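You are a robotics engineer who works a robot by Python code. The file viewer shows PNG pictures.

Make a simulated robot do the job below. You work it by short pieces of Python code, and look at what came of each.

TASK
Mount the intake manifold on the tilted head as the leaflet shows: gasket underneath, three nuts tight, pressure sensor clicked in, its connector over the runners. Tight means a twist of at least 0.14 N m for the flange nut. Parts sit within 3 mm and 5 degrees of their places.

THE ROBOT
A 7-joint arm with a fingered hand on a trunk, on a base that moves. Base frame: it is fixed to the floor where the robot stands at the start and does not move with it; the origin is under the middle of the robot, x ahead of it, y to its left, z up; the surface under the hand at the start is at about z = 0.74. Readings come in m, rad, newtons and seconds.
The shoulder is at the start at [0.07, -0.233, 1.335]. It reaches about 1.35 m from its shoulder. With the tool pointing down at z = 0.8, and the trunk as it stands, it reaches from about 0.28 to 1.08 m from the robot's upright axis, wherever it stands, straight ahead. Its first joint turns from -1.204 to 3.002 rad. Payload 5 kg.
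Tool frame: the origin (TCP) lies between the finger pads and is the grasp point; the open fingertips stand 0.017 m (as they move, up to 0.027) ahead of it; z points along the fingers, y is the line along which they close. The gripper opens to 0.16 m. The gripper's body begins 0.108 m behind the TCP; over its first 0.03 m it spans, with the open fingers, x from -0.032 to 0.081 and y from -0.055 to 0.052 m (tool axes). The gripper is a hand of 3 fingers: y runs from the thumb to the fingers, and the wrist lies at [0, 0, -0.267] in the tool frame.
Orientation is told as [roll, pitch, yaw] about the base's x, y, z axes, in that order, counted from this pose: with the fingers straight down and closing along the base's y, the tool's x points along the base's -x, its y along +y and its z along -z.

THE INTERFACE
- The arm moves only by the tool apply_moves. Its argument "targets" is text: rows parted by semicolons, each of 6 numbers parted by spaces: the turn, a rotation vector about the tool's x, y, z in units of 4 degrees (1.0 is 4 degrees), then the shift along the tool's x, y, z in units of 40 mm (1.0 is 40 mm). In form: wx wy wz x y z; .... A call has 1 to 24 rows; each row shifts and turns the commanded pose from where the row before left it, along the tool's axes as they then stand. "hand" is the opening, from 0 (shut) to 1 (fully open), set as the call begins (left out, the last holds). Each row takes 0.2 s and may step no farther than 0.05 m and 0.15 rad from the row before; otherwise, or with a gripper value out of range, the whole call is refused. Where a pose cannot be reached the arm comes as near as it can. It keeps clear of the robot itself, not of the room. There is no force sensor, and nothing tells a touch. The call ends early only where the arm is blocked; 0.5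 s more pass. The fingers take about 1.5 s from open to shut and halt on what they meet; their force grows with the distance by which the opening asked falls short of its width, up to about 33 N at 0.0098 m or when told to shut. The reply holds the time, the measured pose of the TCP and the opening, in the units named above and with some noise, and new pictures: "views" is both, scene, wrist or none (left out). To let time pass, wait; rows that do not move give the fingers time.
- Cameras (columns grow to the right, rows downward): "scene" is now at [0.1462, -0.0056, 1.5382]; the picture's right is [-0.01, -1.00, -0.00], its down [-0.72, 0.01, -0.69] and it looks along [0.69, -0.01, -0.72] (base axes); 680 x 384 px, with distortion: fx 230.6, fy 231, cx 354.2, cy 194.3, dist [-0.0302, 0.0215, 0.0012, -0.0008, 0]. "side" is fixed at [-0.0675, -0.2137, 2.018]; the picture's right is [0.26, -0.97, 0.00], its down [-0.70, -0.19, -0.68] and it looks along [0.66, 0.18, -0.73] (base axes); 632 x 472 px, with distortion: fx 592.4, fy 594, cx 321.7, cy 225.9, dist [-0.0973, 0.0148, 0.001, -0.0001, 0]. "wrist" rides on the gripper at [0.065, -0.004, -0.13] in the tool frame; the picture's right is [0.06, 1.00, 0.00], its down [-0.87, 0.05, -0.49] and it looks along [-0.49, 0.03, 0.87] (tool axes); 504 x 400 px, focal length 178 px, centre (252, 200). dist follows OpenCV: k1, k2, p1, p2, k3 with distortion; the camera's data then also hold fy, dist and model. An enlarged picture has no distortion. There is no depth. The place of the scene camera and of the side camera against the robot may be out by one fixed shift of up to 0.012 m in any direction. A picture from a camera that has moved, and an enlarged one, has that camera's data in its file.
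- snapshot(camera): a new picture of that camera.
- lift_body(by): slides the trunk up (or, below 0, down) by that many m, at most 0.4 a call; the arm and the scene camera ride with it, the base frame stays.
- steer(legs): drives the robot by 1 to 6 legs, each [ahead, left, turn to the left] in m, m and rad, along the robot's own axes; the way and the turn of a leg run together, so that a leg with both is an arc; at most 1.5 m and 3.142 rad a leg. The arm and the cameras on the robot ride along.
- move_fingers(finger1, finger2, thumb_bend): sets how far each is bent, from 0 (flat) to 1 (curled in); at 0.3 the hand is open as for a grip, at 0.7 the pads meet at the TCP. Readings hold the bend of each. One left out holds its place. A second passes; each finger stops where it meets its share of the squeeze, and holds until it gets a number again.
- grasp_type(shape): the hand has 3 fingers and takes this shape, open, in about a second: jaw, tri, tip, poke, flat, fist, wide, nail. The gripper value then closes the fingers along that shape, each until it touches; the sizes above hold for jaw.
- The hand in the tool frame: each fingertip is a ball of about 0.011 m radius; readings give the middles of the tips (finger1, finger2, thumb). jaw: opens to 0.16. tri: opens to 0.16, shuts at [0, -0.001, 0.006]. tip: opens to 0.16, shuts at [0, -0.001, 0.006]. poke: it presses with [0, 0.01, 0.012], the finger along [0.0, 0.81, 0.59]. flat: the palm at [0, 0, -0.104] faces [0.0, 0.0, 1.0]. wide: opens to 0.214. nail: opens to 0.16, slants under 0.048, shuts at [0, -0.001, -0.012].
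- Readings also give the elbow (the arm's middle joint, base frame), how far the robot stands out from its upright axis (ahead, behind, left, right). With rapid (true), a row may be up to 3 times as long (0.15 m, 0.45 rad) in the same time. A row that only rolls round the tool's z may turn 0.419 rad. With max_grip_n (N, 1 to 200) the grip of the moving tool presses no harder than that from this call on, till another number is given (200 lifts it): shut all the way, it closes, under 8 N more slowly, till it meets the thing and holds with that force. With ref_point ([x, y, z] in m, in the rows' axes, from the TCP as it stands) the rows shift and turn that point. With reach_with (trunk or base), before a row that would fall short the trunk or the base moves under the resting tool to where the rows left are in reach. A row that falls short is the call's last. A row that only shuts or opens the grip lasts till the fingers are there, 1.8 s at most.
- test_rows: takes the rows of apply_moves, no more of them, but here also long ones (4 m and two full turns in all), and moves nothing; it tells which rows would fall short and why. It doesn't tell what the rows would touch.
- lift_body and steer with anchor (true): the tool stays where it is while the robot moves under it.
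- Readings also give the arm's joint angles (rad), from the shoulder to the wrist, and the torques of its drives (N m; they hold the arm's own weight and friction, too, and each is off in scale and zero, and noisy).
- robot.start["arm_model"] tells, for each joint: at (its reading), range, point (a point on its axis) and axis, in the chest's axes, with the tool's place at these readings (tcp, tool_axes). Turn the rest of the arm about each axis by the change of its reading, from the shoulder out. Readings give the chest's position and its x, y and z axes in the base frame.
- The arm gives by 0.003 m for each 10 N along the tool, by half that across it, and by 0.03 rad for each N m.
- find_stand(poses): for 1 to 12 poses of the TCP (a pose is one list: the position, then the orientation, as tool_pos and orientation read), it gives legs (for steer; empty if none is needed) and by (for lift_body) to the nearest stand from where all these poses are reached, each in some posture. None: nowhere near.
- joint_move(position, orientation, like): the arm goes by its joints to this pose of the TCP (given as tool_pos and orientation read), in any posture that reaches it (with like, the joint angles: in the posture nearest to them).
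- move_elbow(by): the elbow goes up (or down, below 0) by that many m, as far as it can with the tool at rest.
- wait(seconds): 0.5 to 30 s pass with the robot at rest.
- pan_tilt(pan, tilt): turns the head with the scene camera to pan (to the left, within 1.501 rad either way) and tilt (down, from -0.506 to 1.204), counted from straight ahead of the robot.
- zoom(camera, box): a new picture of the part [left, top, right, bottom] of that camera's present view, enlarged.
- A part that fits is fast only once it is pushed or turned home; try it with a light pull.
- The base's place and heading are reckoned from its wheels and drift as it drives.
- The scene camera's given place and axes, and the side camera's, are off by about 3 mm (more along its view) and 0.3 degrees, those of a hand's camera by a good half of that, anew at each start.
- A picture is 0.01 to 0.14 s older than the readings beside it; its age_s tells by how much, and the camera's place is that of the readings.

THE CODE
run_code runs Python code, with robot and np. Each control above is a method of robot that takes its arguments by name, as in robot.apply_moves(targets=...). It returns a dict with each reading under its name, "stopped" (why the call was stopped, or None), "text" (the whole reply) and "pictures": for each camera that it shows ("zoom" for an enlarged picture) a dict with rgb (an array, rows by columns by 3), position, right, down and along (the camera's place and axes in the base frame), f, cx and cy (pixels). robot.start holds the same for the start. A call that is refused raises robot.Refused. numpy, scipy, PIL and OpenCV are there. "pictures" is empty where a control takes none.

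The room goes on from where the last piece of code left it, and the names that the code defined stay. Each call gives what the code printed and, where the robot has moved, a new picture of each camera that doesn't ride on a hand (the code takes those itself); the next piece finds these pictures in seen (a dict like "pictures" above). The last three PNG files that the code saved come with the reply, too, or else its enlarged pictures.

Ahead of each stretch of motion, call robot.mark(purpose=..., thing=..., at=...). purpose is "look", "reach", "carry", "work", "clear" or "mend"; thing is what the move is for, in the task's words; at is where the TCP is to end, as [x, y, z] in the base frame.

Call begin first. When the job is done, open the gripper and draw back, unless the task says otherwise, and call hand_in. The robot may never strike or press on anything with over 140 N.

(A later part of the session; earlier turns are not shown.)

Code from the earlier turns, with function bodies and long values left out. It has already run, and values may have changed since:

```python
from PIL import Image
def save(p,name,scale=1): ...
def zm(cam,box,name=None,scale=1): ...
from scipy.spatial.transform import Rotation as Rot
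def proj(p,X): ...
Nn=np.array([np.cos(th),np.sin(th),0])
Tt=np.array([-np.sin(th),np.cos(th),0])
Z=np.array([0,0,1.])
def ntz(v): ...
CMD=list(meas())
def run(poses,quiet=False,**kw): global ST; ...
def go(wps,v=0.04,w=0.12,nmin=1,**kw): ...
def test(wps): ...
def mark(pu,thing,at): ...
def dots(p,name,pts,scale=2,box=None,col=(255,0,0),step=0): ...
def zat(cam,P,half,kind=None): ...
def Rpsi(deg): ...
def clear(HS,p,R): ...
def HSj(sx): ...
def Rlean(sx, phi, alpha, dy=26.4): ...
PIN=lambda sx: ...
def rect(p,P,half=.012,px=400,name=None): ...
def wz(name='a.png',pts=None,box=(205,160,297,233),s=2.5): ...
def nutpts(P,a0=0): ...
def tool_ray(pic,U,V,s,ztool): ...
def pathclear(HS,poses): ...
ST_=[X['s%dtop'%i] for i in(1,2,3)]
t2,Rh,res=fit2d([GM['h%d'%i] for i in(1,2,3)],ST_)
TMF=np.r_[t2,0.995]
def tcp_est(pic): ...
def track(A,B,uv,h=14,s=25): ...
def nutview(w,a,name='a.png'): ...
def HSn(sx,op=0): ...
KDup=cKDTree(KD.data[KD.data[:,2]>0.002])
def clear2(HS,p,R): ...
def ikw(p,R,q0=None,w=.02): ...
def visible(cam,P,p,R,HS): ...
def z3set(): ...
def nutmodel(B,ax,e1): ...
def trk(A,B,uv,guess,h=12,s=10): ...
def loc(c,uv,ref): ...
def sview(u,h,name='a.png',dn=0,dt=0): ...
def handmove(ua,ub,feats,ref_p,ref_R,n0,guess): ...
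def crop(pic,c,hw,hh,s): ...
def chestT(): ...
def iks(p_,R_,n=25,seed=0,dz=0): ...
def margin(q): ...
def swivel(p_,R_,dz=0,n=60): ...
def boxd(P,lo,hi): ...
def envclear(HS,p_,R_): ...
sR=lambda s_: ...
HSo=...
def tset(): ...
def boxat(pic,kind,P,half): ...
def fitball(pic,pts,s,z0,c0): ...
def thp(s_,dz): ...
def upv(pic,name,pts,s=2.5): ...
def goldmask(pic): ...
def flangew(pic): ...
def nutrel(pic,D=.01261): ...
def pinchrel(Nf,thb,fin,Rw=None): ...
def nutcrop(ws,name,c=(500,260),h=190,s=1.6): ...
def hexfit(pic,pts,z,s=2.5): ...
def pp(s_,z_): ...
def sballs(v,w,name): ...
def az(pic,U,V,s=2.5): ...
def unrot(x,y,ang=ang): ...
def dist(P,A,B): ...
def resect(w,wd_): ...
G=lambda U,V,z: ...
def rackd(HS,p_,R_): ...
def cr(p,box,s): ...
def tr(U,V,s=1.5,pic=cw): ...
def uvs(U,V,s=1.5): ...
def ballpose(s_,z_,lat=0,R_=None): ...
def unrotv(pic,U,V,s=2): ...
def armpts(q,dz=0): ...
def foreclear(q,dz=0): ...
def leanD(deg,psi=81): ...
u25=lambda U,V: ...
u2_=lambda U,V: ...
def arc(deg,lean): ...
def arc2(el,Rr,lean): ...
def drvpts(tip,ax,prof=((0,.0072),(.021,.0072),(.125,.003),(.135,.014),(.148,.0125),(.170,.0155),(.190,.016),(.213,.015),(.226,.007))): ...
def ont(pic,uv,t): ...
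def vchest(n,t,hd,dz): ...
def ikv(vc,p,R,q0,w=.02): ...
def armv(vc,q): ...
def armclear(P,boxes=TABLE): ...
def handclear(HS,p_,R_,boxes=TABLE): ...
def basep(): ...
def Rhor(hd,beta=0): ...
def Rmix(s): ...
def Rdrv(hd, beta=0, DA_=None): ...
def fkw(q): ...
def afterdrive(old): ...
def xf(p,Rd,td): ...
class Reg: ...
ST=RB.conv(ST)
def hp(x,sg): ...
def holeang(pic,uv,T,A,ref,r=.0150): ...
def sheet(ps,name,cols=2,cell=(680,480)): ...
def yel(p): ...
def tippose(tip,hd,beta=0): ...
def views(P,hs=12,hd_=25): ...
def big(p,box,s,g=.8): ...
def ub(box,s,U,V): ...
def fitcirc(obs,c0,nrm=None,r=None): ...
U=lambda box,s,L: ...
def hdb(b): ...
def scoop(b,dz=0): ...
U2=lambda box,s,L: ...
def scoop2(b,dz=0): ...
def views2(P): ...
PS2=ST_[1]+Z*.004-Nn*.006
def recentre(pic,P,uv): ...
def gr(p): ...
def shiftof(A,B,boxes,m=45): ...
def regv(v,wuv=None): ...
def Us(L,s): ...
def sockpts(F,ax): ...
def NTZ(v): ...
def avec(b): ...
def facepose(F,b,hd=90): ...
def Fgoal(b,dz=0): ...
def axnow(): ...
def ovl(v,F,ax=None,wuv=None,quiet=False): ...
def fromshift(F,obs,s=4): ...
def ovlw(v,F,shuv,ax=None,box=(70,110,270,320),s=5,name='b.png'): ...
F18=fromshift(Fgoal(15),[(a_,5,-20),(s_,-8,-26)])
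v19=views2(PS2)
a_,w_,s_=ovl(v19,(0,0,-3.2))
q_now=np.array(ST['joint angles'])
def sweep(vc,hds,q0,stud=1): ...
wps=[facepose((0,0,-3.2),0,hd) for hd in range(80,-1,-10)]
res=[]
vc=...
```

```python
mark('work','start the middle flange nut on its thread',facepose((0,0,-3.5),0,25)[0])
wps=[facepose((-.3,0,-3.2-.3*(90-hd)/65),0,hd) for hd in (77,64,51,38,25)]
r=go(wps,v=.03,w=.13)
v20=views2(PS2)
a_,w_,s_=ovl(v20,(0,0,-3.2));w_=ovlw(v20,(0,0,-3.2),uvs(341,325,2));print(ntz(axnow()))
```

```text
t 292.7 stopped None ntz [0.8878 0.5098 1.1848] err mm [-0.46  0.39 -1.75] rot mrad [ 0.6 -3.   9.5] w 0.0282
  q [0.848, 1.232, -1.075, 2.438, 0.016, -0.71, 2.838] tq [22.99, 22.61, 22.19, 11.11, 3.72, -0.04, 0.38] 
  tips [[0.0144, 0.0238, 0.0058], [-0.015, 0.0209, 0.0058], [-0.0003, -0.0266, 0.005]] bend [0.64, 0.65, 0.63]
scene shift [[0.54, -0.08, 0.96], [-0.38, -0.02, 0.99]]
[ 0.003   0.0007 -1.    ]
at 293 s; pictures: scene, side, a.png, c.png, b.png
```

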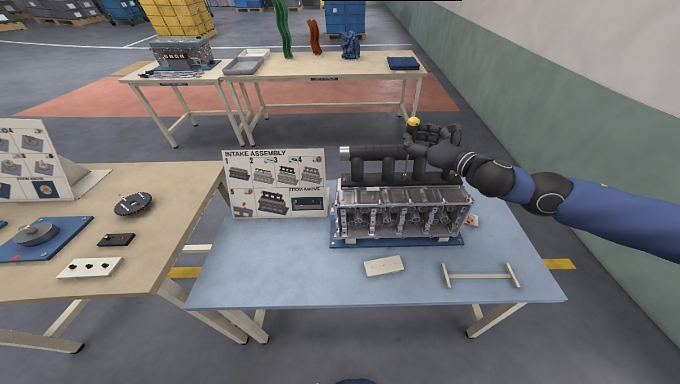

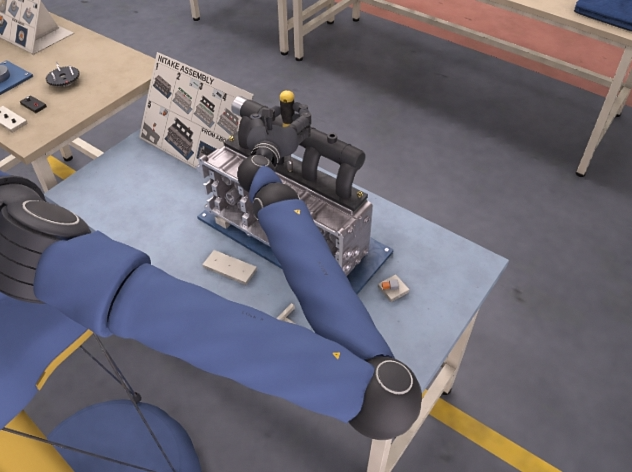

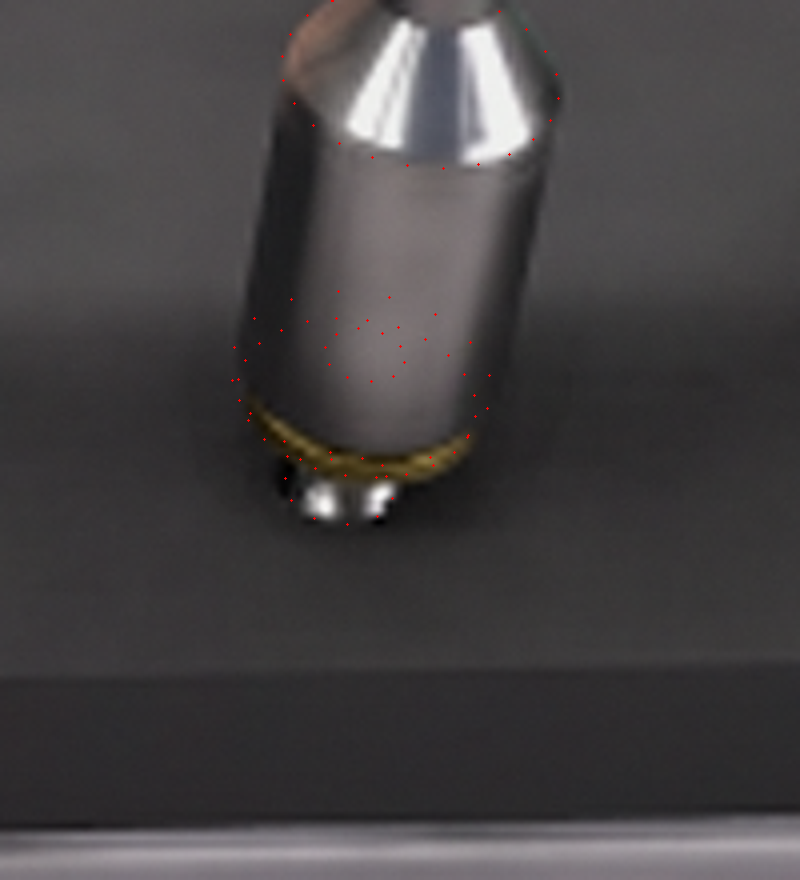

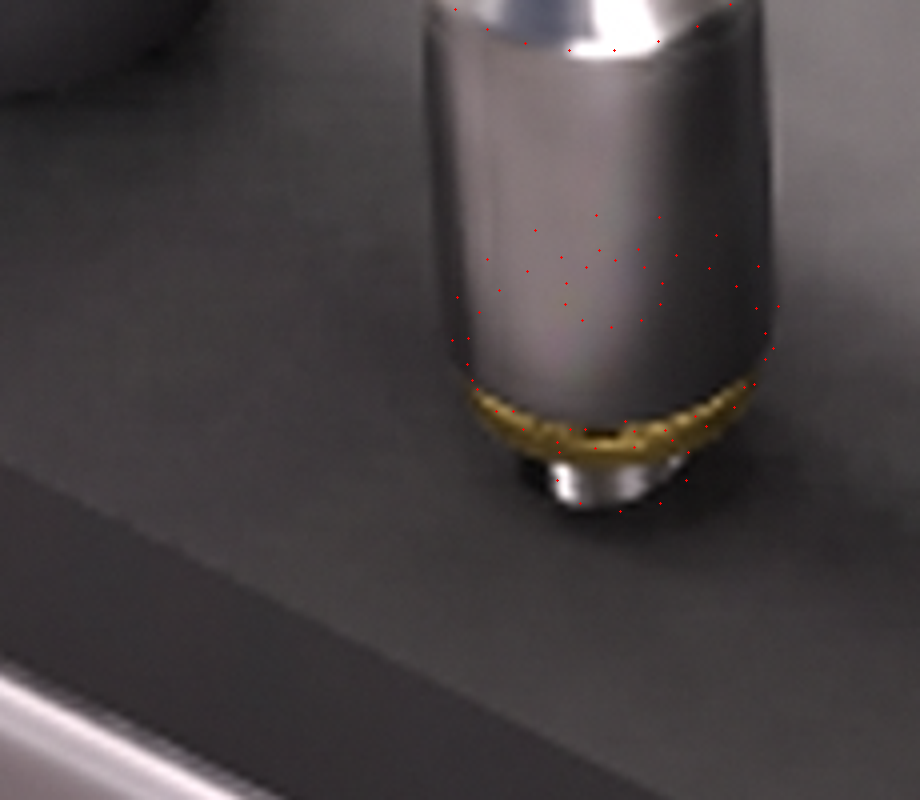

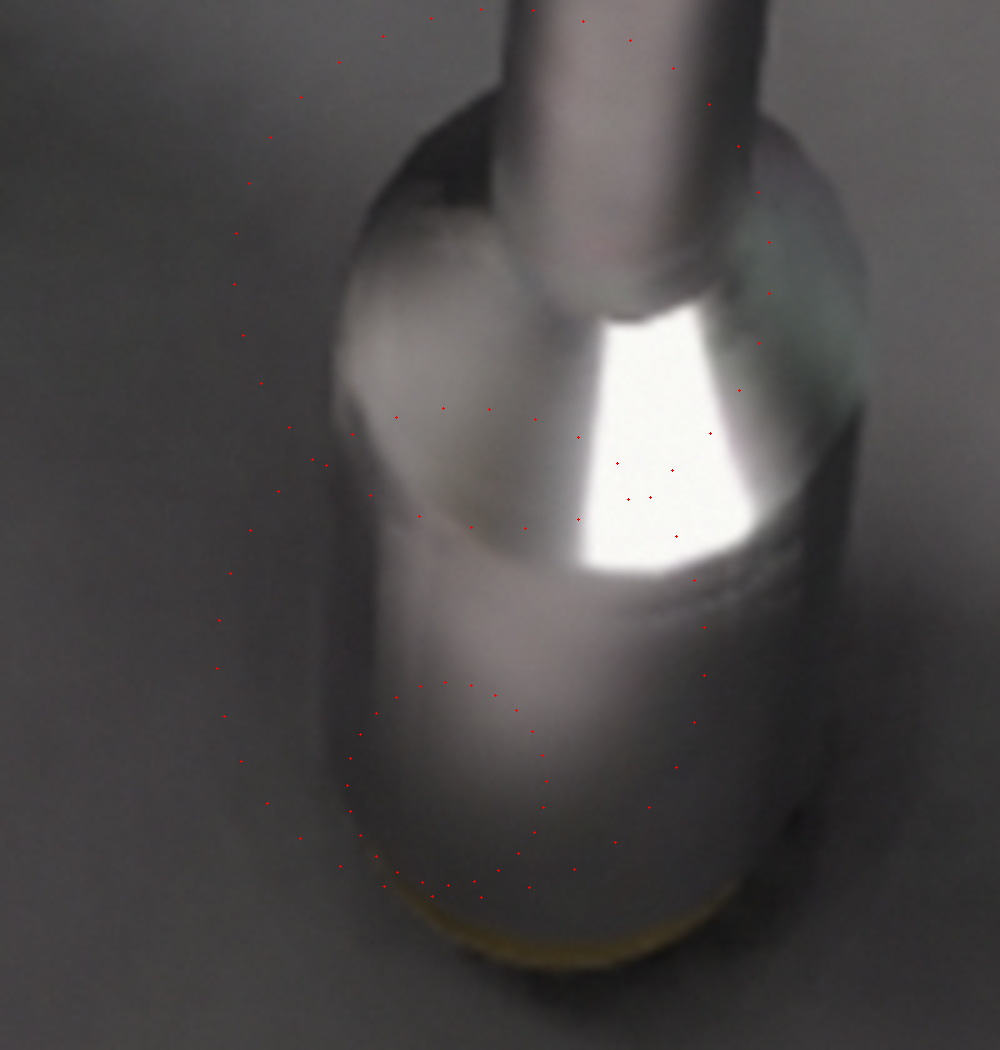

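```python
PH=ST_[1]+Z*.205
def viewsH(P=None,h=(16,30)):
    P=PH if P is None else P
    return zat('scene',P,h[0]),zat('side',P,h[1])
h20=viewsH()
def ovH(h,tip,ax,reg=None):
    ims=[]
    for i,p in enumerate(h):
        dots(p,'t%d.png'%i,drvpts(tip,ax),1.4);ims.append(Image.open('t%d.png'%i).copy())
    sheet(ims,'a.png',2,(952,680))
tip20=ST_[1]-Z*.0018
ovH(h20,tip20,Z)
# registration offsets of the two cameras at the stud
for p,q in zip((v20[0],v20[2]),(a_,s_)): print((proj(q,ST_[1])-proj(p,ST_[1]))/p['f']*np.linalg.norm(ST_[1]-p['position'])*1e3)
# distance of the shaft from the manifold
for tl in (0,5,10,15,20):
  o=[]
  for hd in (0,-65,-90,180):
    a=np.radians(hd);ax=Z*np.cos(np.radians(tl))+np.sin(np.radians(tl))*(Nn*np.cos(a)+Tt*np.sin(a))
    S=np.array([np.r_[tip20+ax*s,r] for s,r in [(s,.003) for s in np.arange(.03,.125,.005)]+[(s,.016) for s in np.arange(.135,.22,.01)]])
    o.append(round((KDup.query((S[:,:3]-TMF)@Rh)[0]-S[:,3]).min()*1e3))
  print(tl,o)
```

```text
[-0.4806  0.3415]
[ 0.7657 -0.574 ]
0 [24, 24, 24, 24]
5 [17, 21, 24, 31]
10 [10, 18, 24, 34]
15 [3, 15, 23, 35]
20 [-2, 12, 19, 36]
at 293 s; pictures: t0.png, t1.png, a.png
```

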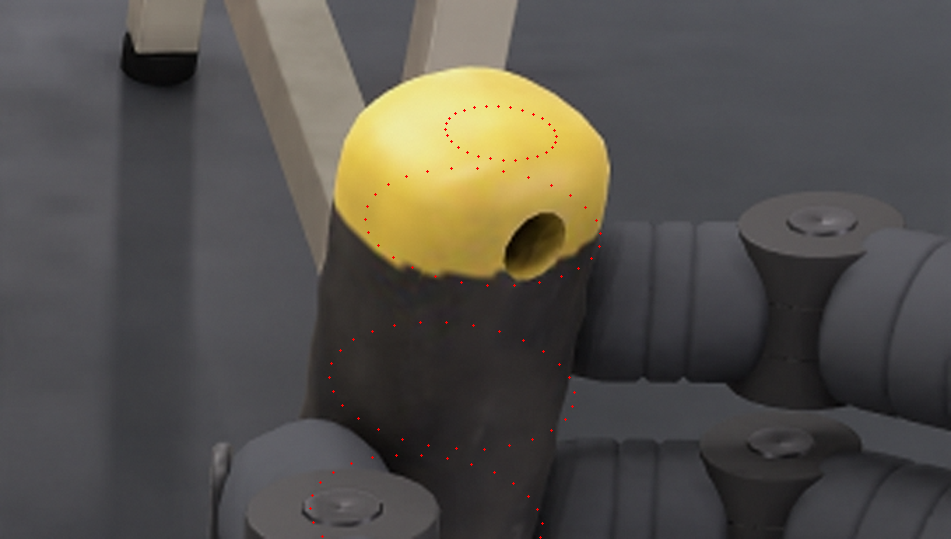

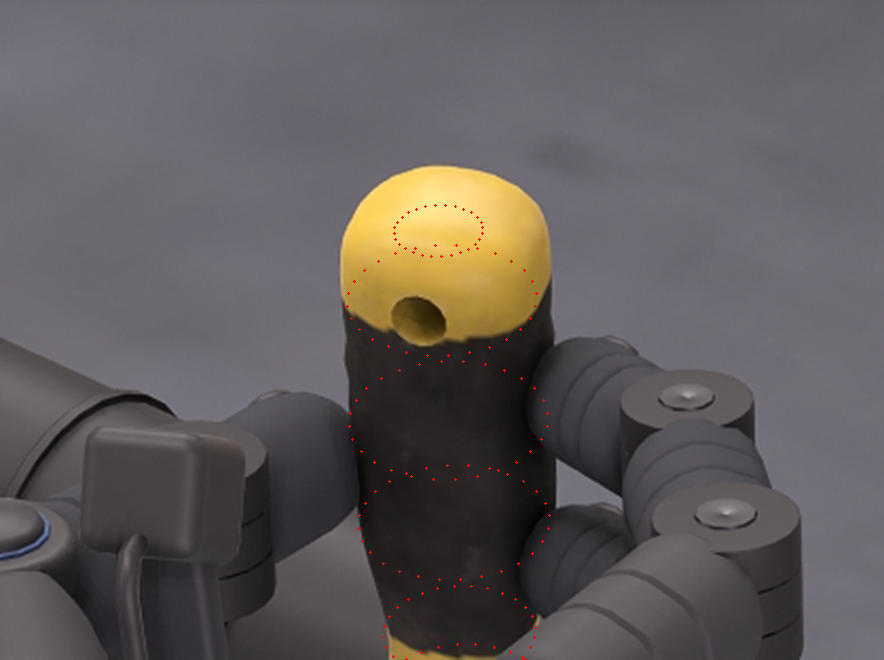

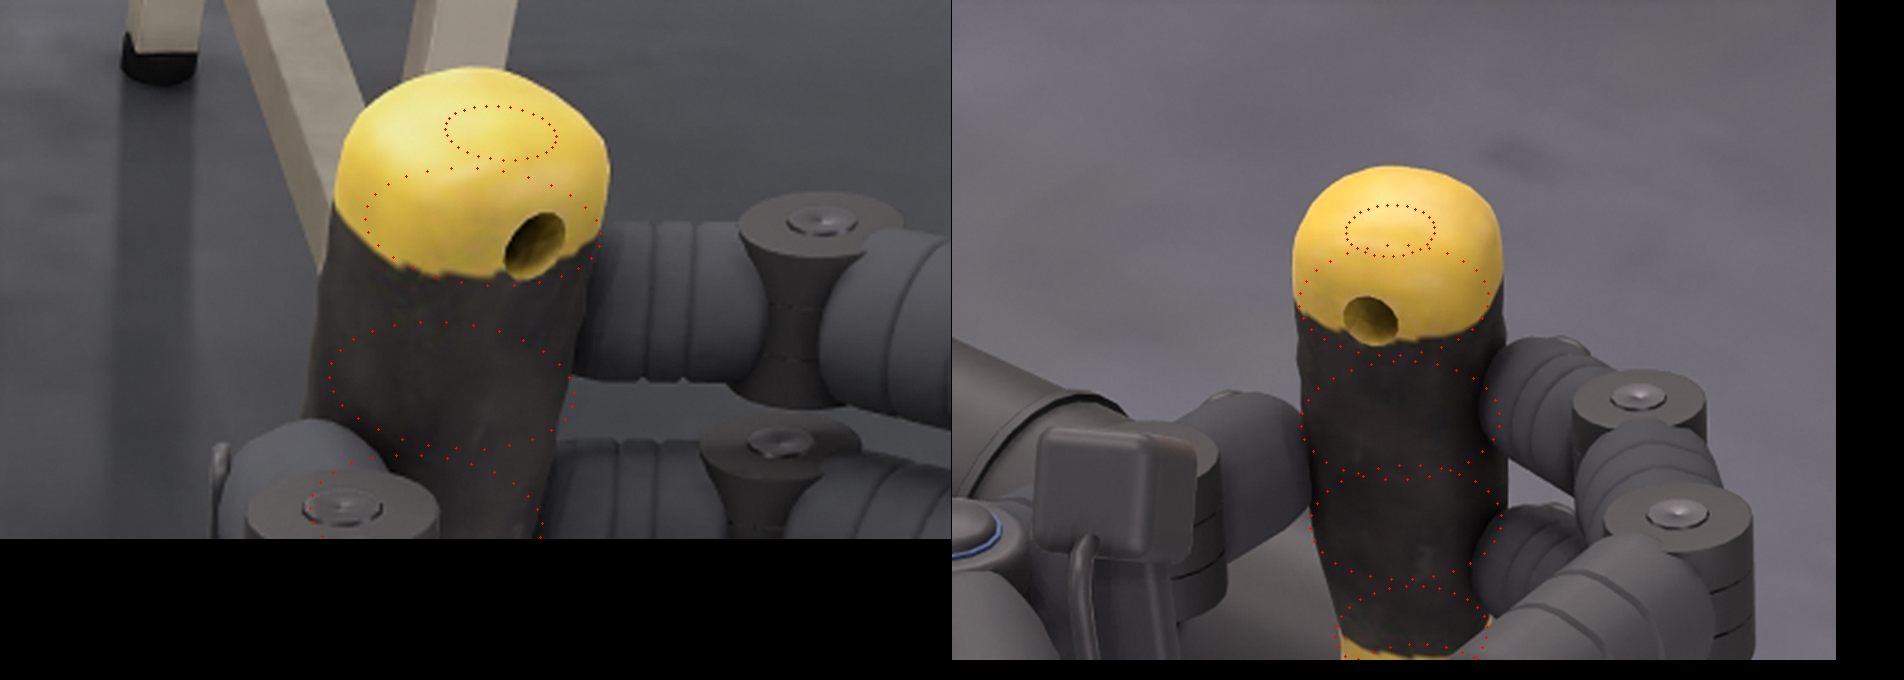

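```python
def tiltabout(pose,P,dvec,L=.18):
    # lean the pose about point P so that a point L above it moves by dvec (ntz, mm)
    d=NTZ(np.array([dvec[0],dvec[1],0])*1e-3);Rr=Rot.from_rotvec(np.cross(Z,d)/L).as_matrix();return (P+Rr@(pose[0]-P),Rr@pose[1])
P0=(CMD[0]+NTZ(np.array([-.12,-3.2,0])*1e-3),CMD[1].copy())
P1=tiltabout(P0,tip20,(-1.0,-2.4))
mark('work','leave the nut driver standing on the nut to take it in line for turning',P1[0])
r=go([P1],v=.004,w=.02)
h21=viewsH();v21=views2(PS2)
ovH(h21,tip20,Z);w_=ovlw(v21,(0,0,-3.2),uvs(341,325,2))
a_,_,s_=regv(v21);dots(a_,'t0.png',sockpts(ST_[1]-Z*.0032,-Z),4,(240,100,440,320));dots(s_,'t1.png',sockpts(ST_[1]-Z*.0032,-Z),4,(190,160,420,360));sheet([Image.open('t0.png'),Image.open('t1.png')],'c.png',2,(920,880))
Image.open('a.png').save('a.png');Image.open('b.png').save('b.png')
```

```text
t 293.4 stopped None ntz [0.8867 0.5058 1.1834] err mm [-0.36  2.03 -2.96] rot mrad [-2.4 -4.6  9.2] w 0.0281
  q [0.831, 1.246, -1.073, 2.436, 0.049, -0.689, 2.822] tq [22.38, 23.61, 22.06, 10.46, 3.84, -0.15, 0.3] 
  tips [[0.0144, 0.0238, 0.0058], [-0.015, 0.0209, 0.0058], [-0.0003, -0.0266, 0.005]] bend [0.64, 0.65, 0.63]
scene shift [[0.6, 1.38, 0.95], [-0.64, 1.46, 0.98]]
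at 293 s; pictures: scene, side, c.png, a.png, b.png
```

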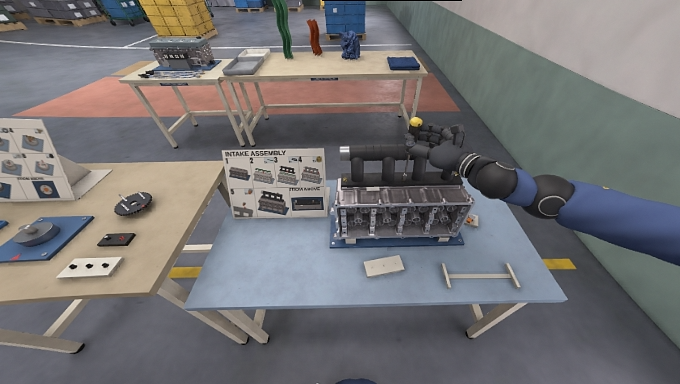

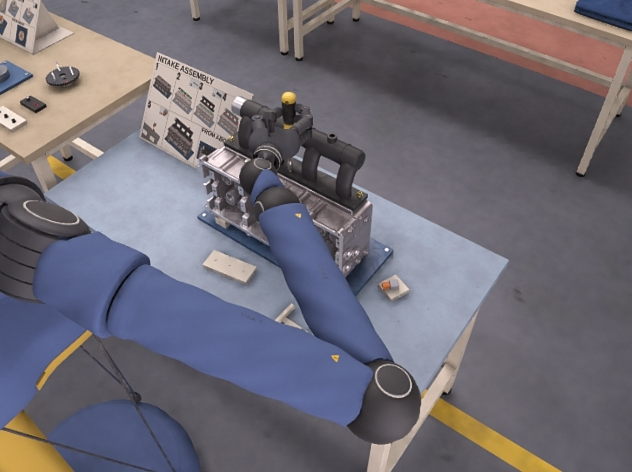

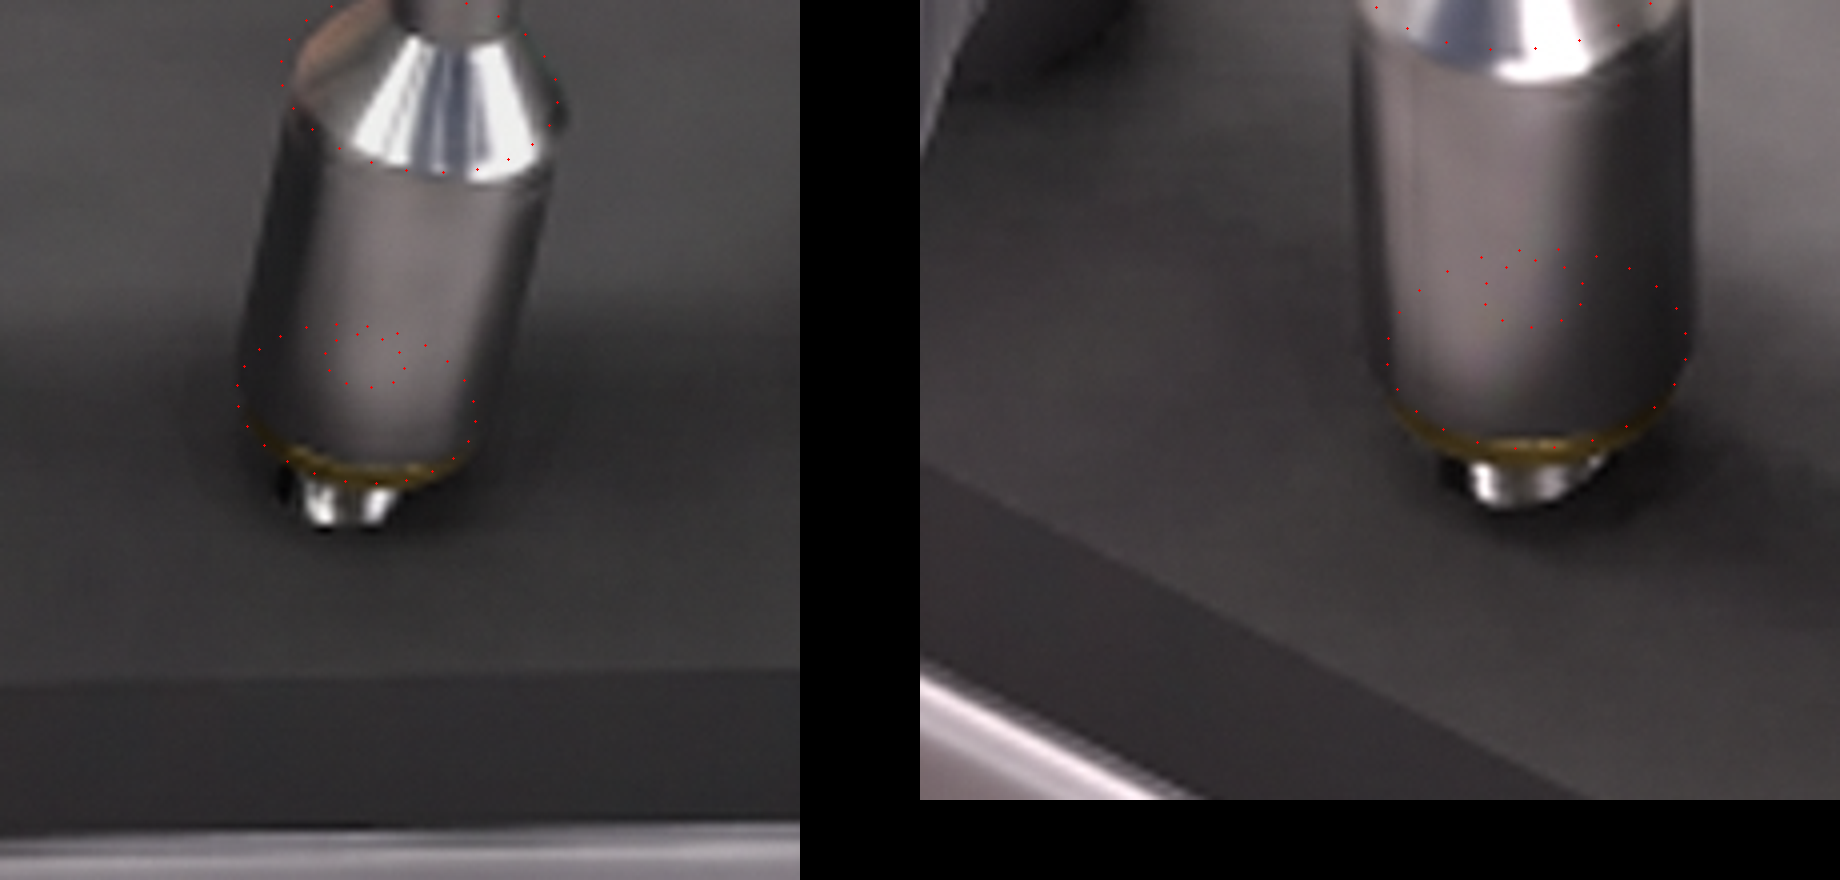

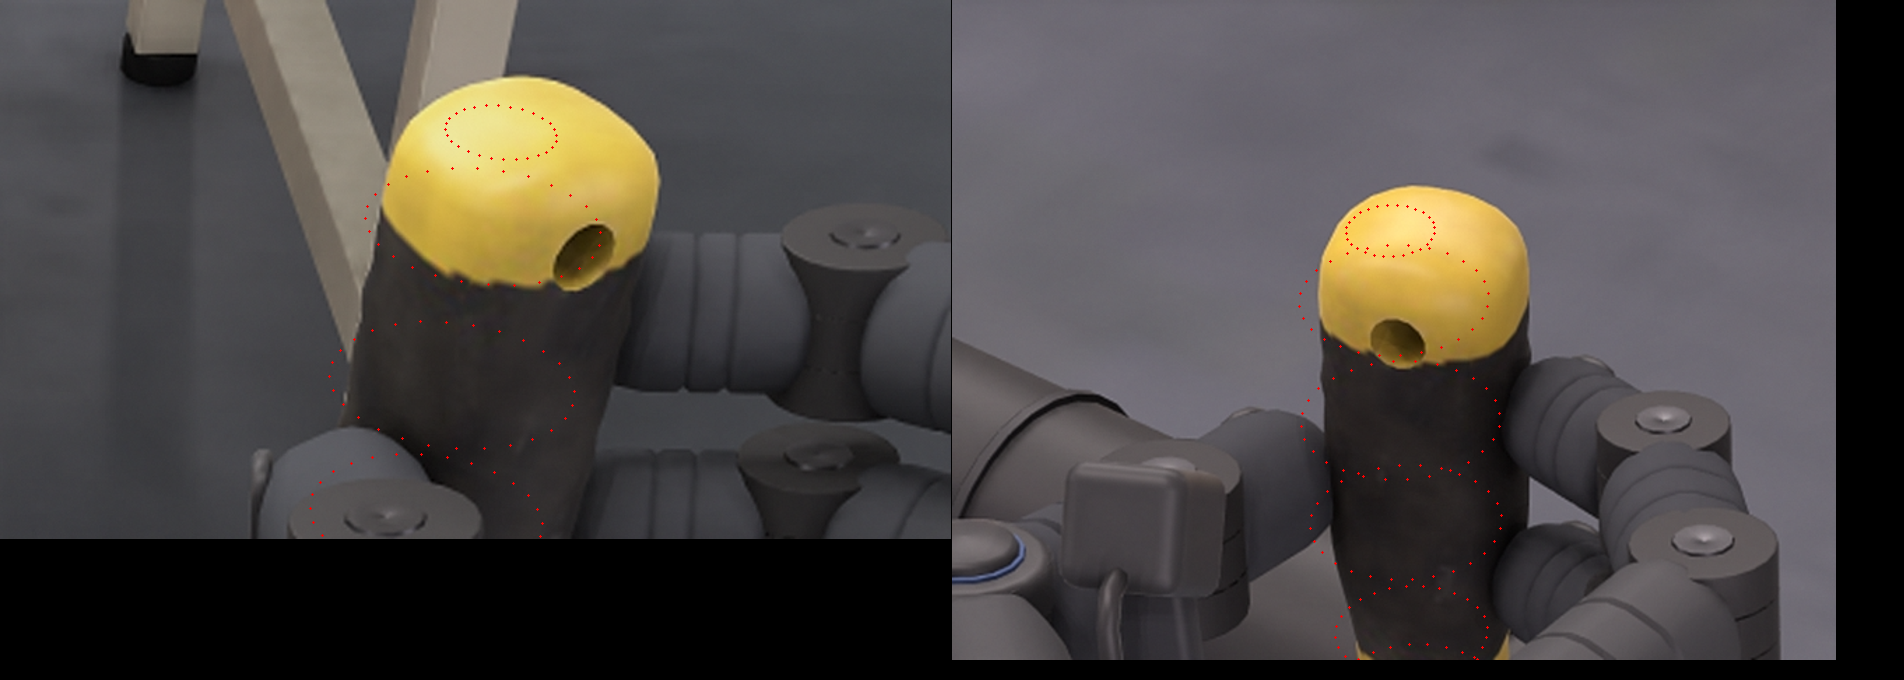

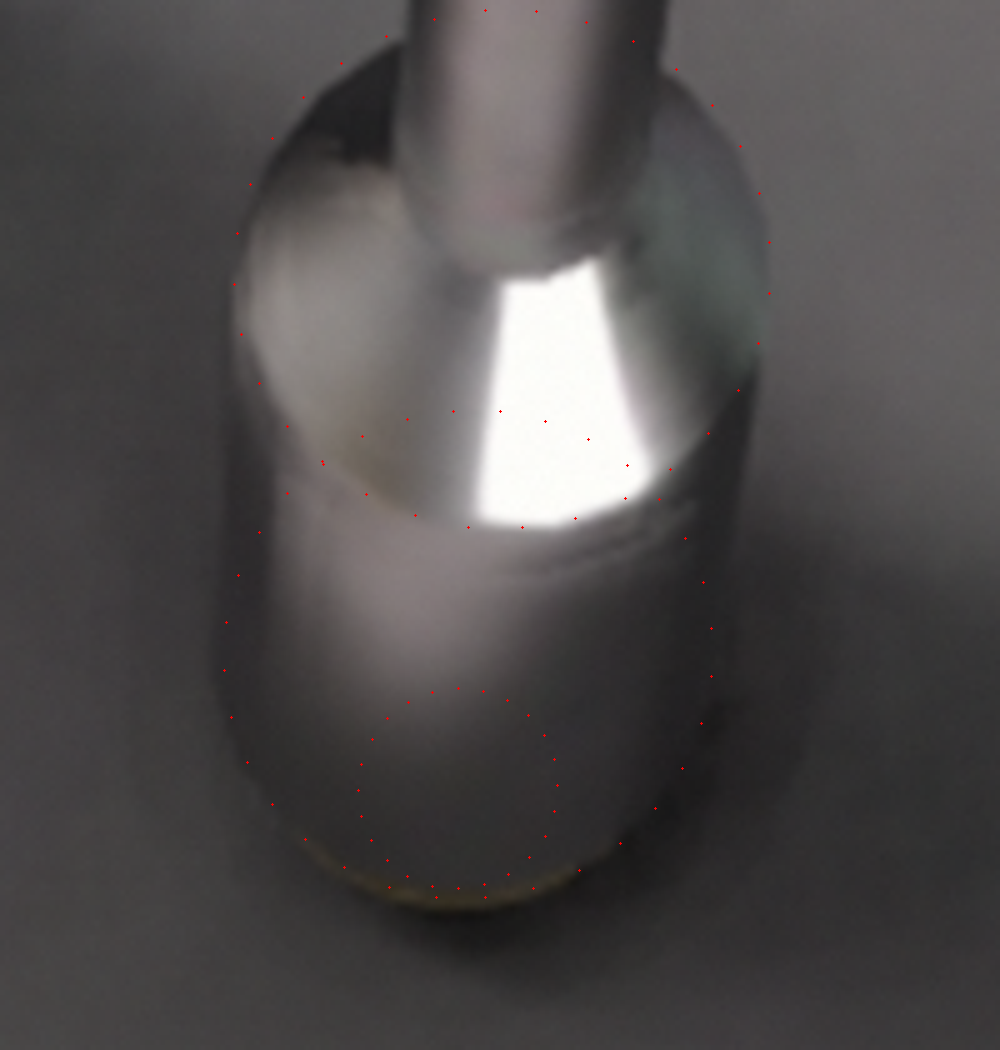

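```python
r=run([tuple(CMD)],hand=.038/.16)
def lookH(tag=''):
    h=viewsH();ovH(h,tip20,Z);w=zm('wrist',(172,120,342,320));save(w,'b.png',2);Image.open('a.png').save('a.png');return h,w
h22,w22=lookH()
```

```text
t 294.7 stopped None ntz [0.8869 0.5059 1.1836] err mm [-0.17  2.09 -2.76] rot mrad [-3.2 -6.5 11.3] w 0.0371
  q [0.831, 1.244, -1.073, 2.436, 0.051, -0.691, 2.819] tq [23.61, 23.22, 21.29, 11.24, 3.35, -0.03, 0.46] 
  tips [[0.0151, 0.0295, 0.0067], [-0.0147, 0.0281, 0.006], [-0.0003, -0.0309, 0.0048]] bend [0.61, 0.61, 0.61]
at 295 s; pictures: scene, side, t1.png, b.png, a.png
```

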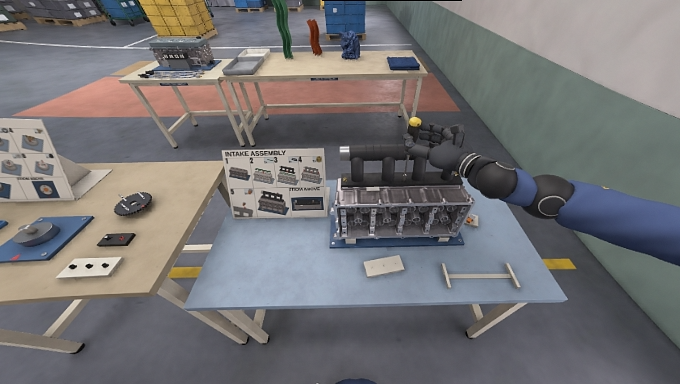

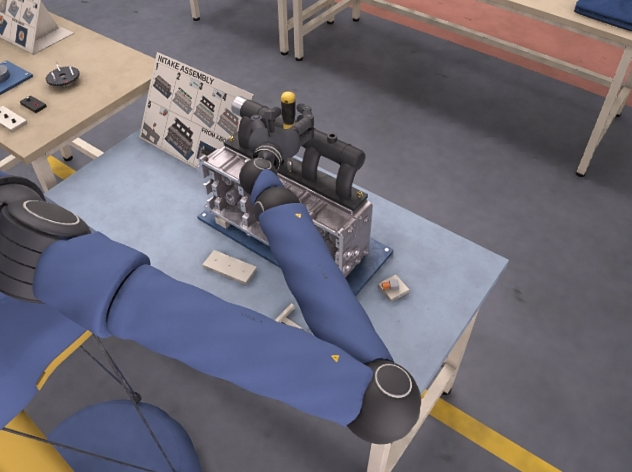

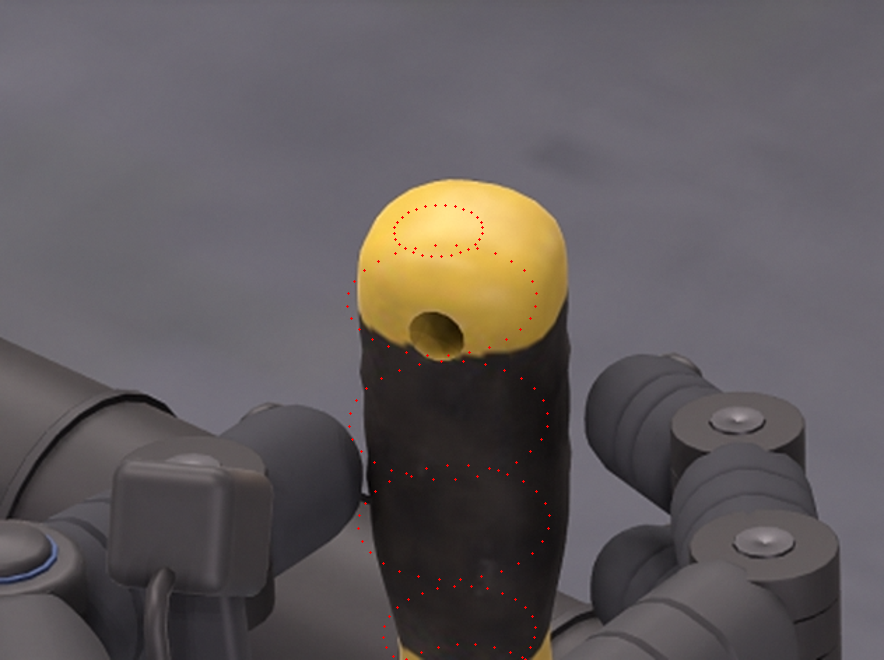

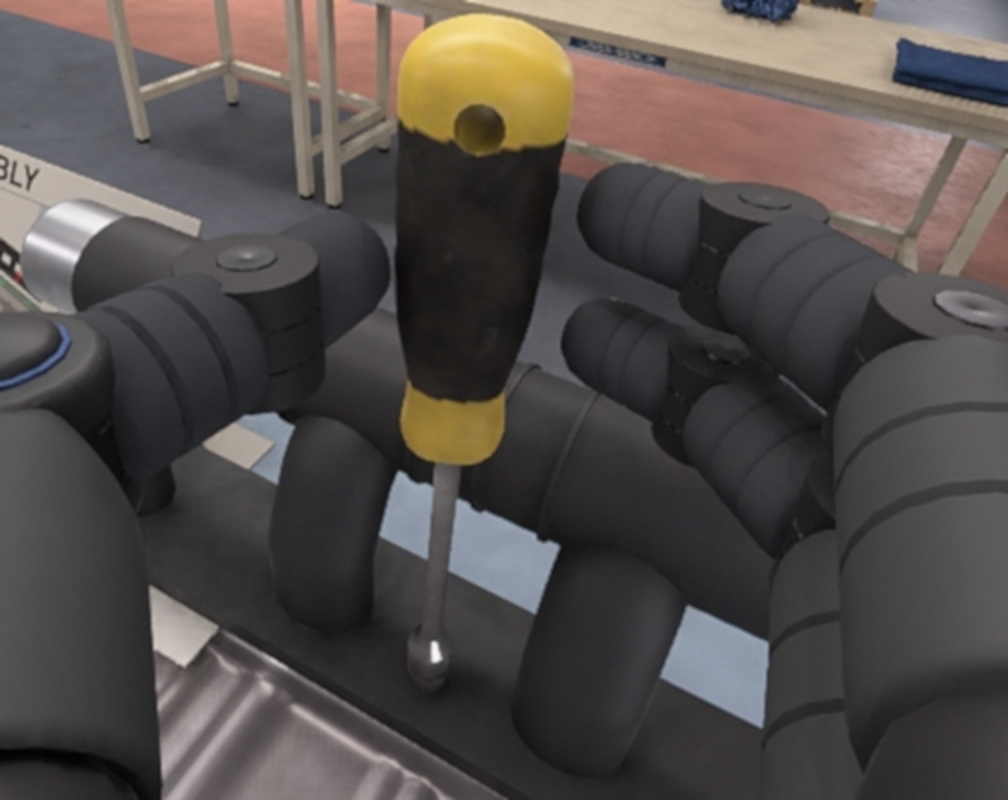

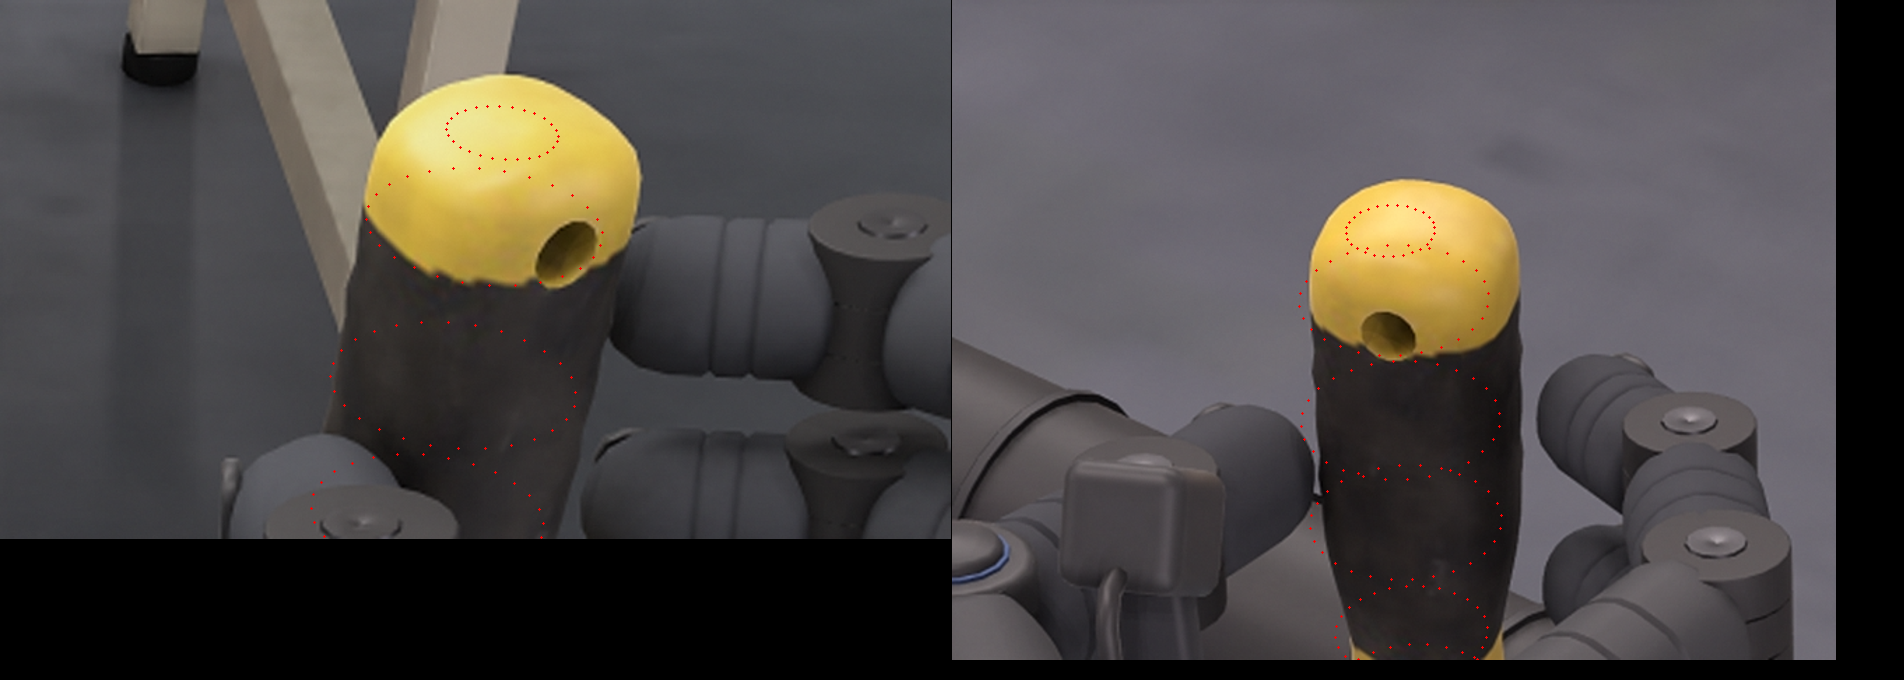

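```python
ZG=1.0051-.003+.198
def coax(stud,psi,z=None,d=(0,0)): 
    p=ST_[stud]+NTZ(np.array([d[0],d[1],0])*1e-3);p=p.copy();p[2]=ZG if z is None else z;return (p,Rpsi(psi))
print(np.round(Rpsi(0).T@np.c_[Nn,Tt,Z],2)); print(np.round(CMD[1].T@np.c_[Nn,Tt,Z],2))
q_now=np.array(ST['joint angles'])
from scipy.spatial.transform import Slerp
def swing(n=10,psi=205,stud=1):
    p1,R1=coax(stud,psi);sl=Slerp([0,1],Rot.from_matrix(np.array([CMD[1],R1])));return [(CMD[0]*(1-s)+p1*s,sl(s).as_matrix()) for s in np.linspace(0,1,n+1)[1:]]
for dz in (0,.1,.2):
    vc=(chestT()[0]+Z*dz,chestT()[1]);q=q_now.copy()
    q,e=ikv(vc,*CMD,q,w=.002)
    print('dz',dz,q.round(2),round(e,4))
    for p,R in swing(6):
        q,e=ikv(vc,p,R,q);P=armv(vc,q);print(q.round(2),round(e,4),round(margin(q),2),armclear(P),ntz(P[3]).round(2))
```

```text
[[-1. -0.  0.]
 [-0.  1.  0.]
 [ 0.  0. -1.]]
[[ 0.11  0.08  0.99]
 [ 0.43 -0.9   0.02]
 [ 0.9   0.42 -0.14]]
dz 0 [ 0.83  1.25 -1.07  2.43  0.04 -0.69  2.84] 0.0
[ 0.4   0.36  0.18  2.39 -1.46 -0.76  2.99] 0.3307 0.01 102 [0.46 0.26 0.88]
[ 0.44  0.46  0.1   2.32 -1.46 -0.72  2.99] 0.9114 0.01 121 [0.47 0.21 0.91]
[ 0.53  0.61 -0.02  2.22 -1.46 -0.58  2.99] 1.469 0.01 166 [0.48 0.14 0.97]
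[ 0.9   0.88 -0.45  2.   -1.46 -0.19  2.99] 1.9381 0.01 187 [0.53 0.04 1.14]
[ 2.09  0.62 -2.    1.45 -1.46  0.67  2.99] 2.035 0.01 322 [0.64 0.16 1.57]
[ 2.24  0.19 -2.56  1.26 -1.46  1.14  2.99] 1.6567 0.01 340 [0.67 0.38 1.67]
dz 0.1 [ 0.65  1.2  -1.14  2.35  0.31 -0.59  2.57] 0.0
[ 0.51  1.08 -0.63  2.37 -0.48 -0.74  2.99] 0.0042 0.01 245 [ 0.38 -0.02  1.21]
[ 0.34  0.43  0.07  2.31 -1.46 -0.81  2.99] 0.4798 0.01 202 [0.42 0.23 0.98]
[ 0.4   0.53 -0.02  2.23 -1.46 -0.73  2.99] 1.0629 0.01 209 [0.44 0.18 1.01]
[ 0.55  0.7  -0.2   2.11 -1.46 -0.53  2.99] 1.6104 0.01 190 [0.47 0.11 1.09]
[ 1.35  0.9  -1.13  1.74 -1.46  0.07  2.99] 1.9954 0.01 248 [0.59 0.05 1.38]
[ 2.07  0.24 -2.46  1.21 -1.46  1.02  2.99] 1.8388 0.01 332 [0.72 0.35 1.68]
dz 0.2 [ 0.53  1.13 -1.2   2.24  0.47 -0.47  2.42] 0.0
[ 0.7   1.16 -1.18  2.29  0.04 -0.68  2.74] 0.0003 0.22 246 [ 0.39 -0.04  1.36]
[ 0.27  0.41  0.03  2.26 -1.46 -0.88  2.99] 0.0291 0.01 261 [0.39 0.24 1.06]
[ 0.32  0.48 -0.06  2.19 -1.46 -0.85  2.99] 0.6269 0.01 240 [0.41 0.21 1.08]
[ 0.4   0.59 -0.18  2.1  -1.46 -0.74  2.99] 1.2086 0.01 218 [0.44 0.16 1.13]
[ 0.7   0.79 -0.52  1.91 -1.46 -0.41  2.99] 1.727 0.01 211 [0.51 0.08 1.25]
[ 1.78  0.51 -2.    1.3  -1.46  0.57  2.99] 1.8982 0.01 303 [0.72 0.22 1.63]
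at 295 s; pictures: none, as the robot has not moved
```

```python
for dz in (0.1,.15,.2):
    vc=(chestT()[0]+Z*dz,chestT()[1]);q=q_now.copy()
    print('dz',dz)
    pa,Ra=CMD[0]+Z*dz,CMD[1]
    # pitch down about y, and roll back about the tool's z at the same time
    Rb=Rpsi(205);rv=Rot.from_matrix(Ra.T@Rb).as_rotvec();pb=coax(1,0,1.29)[0]
    for s in np.linspace(0,1,9)[1:]:
        R=Ra@Rot.from_rotvec(rv*s).as_matrix()@Rot.from_rotvec([0,0,-np.radians(270)*s]).as_matrix()
        q,e=ikv(vc,pa*(1-s)+pb*s,R,q);P=armv(vc,q);print(q.round(2),round(e,4),round(margin(q),2),armclear(P),ntz(P[3]).round(2))
    for st in (1,2,1,0):
        p=coax(st,0)[0]
        for k in range(3): q,e=ikv(vc,p,R,q)
        P=armv(vc,q);print(' stud',st,q.round(2),round(e,4),round(margin(q),2),armclear(P),ntz(P[3]).round(2))
print(HSj.shape,HSo.shape);print(HSo.round(3))
```

```text
dz 0.1
[ 1.05  1.23 -1.08  2.43 -0.45 -0.72  2.66] 0.0002 0.09 306 [ 0.42 -0.05  1.35]
[ 1.27  1.15 -1.11  2.4  -0.88 -0.63  2.42] 0.0001 0.11 330 [ 0.47 -0.03  1.38]
[ 1.43  1.07 -1.16  2.34 -1.17 -0.48  2.04] 0.0001 0.17 351 [ 0.52 -0.01  1.41]
[ 1.54  0.98 -1.2   2.26 -1.36 -0.32  1.55] 0.0001 0.11 369 [0.56 0.02 1.45]
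[ 1.67  0.9  -1.31  2.16 -1.46 -0.15  1.  ] 0.0001 0.01 383 [0.59 0.05 1.49]
[ 1.86  0.83 -1.53  2.06 -1.46  0.03  0.41] 0.0001 0.01 394 [0.61 0.08 1.56]
[ 1.99  0.73 -1.72  1.94 -1.46  0.21 -0.21] 0.0002 0.01 401 [0.62 0.12 1.62]
[ 2.09  0.61 -1.9   1.81 -1.46  0.41 -0.86] 0.0002 0.01 404 [0.64 0.17 1.67]
 stud 1 [ 1.99  0.62 -1.94  1.85 -1.37  0.3  -0.82] 0.0 0.09 314 [0.66 0.16 1.63]
 stud 2 [ 2.04  0.85 -2.04  1.73 -1.42  0.28 -1.18] 0.0 0.05 314 [0.58 0.07 1.61]
 stud 1 [ 1.99  0.62 -1.93  1.85 -1.38  0.29 -0.83] 0.0 0.09 314 [0.66 0.16 1.62]
 stud 0 [ 1.94  0.3  -1.85  1.72 -1.36  0.32 -0.61] 0.0 0.11 314 [0.73 0.33 1.63]
dz 0.15
[ 1.04  1.23 -1.09  2.42 -0.43 -0.72  2.64] 0.0002 0.09 340 [ 0.41 -0.05  1.4 ]
[ 1.24  1.16 -1.12  2.4  -0.85 -0.65  2.39] 0.0001 0.12 361 [ 0.46 -0.04  1.43]
[ 1.39  1.07 -1.17  2.34 -1.14 -0.51  2.01] 0.0001 0.17 378 [ 0.51 -0.01  1.45]
[ 1.5   0.99 -1.21  2.27 -1.33 -0.36  1.53] 0.0001 0.14 392 [0.56 0.02 1.48]
[ 1.59  0.9  -1.27  2.17 -1.46 -0.21  0.99] 0.0001 0.01 401 [0.59 0.04 1.51]
[ 1.77  0.83 -1.5   2.07 -1.46 -0.04  0.41] 0.0001 0.01 406 [0.61 0.07 1.58]
[ 1.9   0.74 -1.68  1.95 -1.46  0.14 -0.21] 0.0001 0.01 407 [0.63 0.11 1.63]
[ 2.    0.63 -1.86  1.83 -1.46  0.32 -0.85] 0.0002 0.01 404 [0.65 0.16 1.68]
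 stud 1 [ 1.89  0.64 -1.9   1.85 -1.37  0.21 -0.83] 0.0 0.09 314 [0.67 0.16 1.63]
 stud 2 [ 1.94  0.86 -1.99  1.73 -1.4   0.21 -1.18] 0.0 0.06 314 [0.59 0.06 1.62]
 stud 1 [ 1.89  0.64 -1.9   1.85 -1.38  0.21 -0.83] 0.0 0.09 314 [0.67 0.16 1.63]
 stud 0 [ 1.84  0.31 -1.83  1.72 -1.37  0.23 -0.62] 0.0 0.1 314 [0.75 0.33 1.63]
dz 0.2
[ 1.02  1.23 -1.09  2.42 -0.4  -0.72  2.62] 0.0002 0.09 376 [ 0.41 -0.05  1.44]
[ 1.21  1.16 -1.13  2.4  -0.81 -0.66  2.35] 0.0001 0.12 393 [ 0.46 -0.04  1.47]
[ 1.36  1.08 -1.18  2.34 -1.1  -0.54  1.98] 0.0001 0.17 406 [ 0.51 -0.01  1.49]
[ 1.46  0.99 -1.23  2.27 -1.29 -0.4   1.51] 0.0001 0.17 415 [0.55 0.01 1.52]
[ 1.53  0.91 -1.28  2.18 -1.43 -0.26  0.97] 0.0001 0.04 419 [0.59 0.04 1.54]
[ 1.68  0.84 -1.46  2.08 -1.46 -0.1   0.4 ] 0.0001 0.01 418 [0.62 0.07 1.59]
[ 1.81  0.75 -1.65  1.96 -1.46  0.07 -0.21] 0.0001 0.01 413 [0.64 0.11 1.64]
[ 1.9   0.64 -1.82  1.84 -1.46  0.24 -0.84] 0.0002 0.01 404 [0.67 0.16 1.69]
 stud 1 [ 1.79  0.64 -1.87  1.84 -1.37  0.13 -0.83] 0.0 0.09 314 [0.68 0.16 1.64]
 stud 2 [ 1.83  0.88 -1.94  1.72 -1.39  0.14 -1.19] 0.0 0.08 314 [0.59 0.06 1.63]
 stud 1 [ 1.79  0.64 -1.86  1.84 -1.38  0.13 -0.83] 0.0 0.09 314 [0.68 0.16 1.64]
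 stud 0 [ 1.75  0.31 -1.8   1.7  -1.38  0.15 -0.63] 0.0 0.09 314 [0.76 0.32 1.64]
Traceback (most recent call last):
  File "code262", line 14, in <module>
    print(HSj.shape,HSo.shape);print(HSo.round(3))
          ^^^^^^^^^
AttributeError: 'function' object has no attribute 'shape'
at 295 s; pictures: none, as the robot has not moved
```

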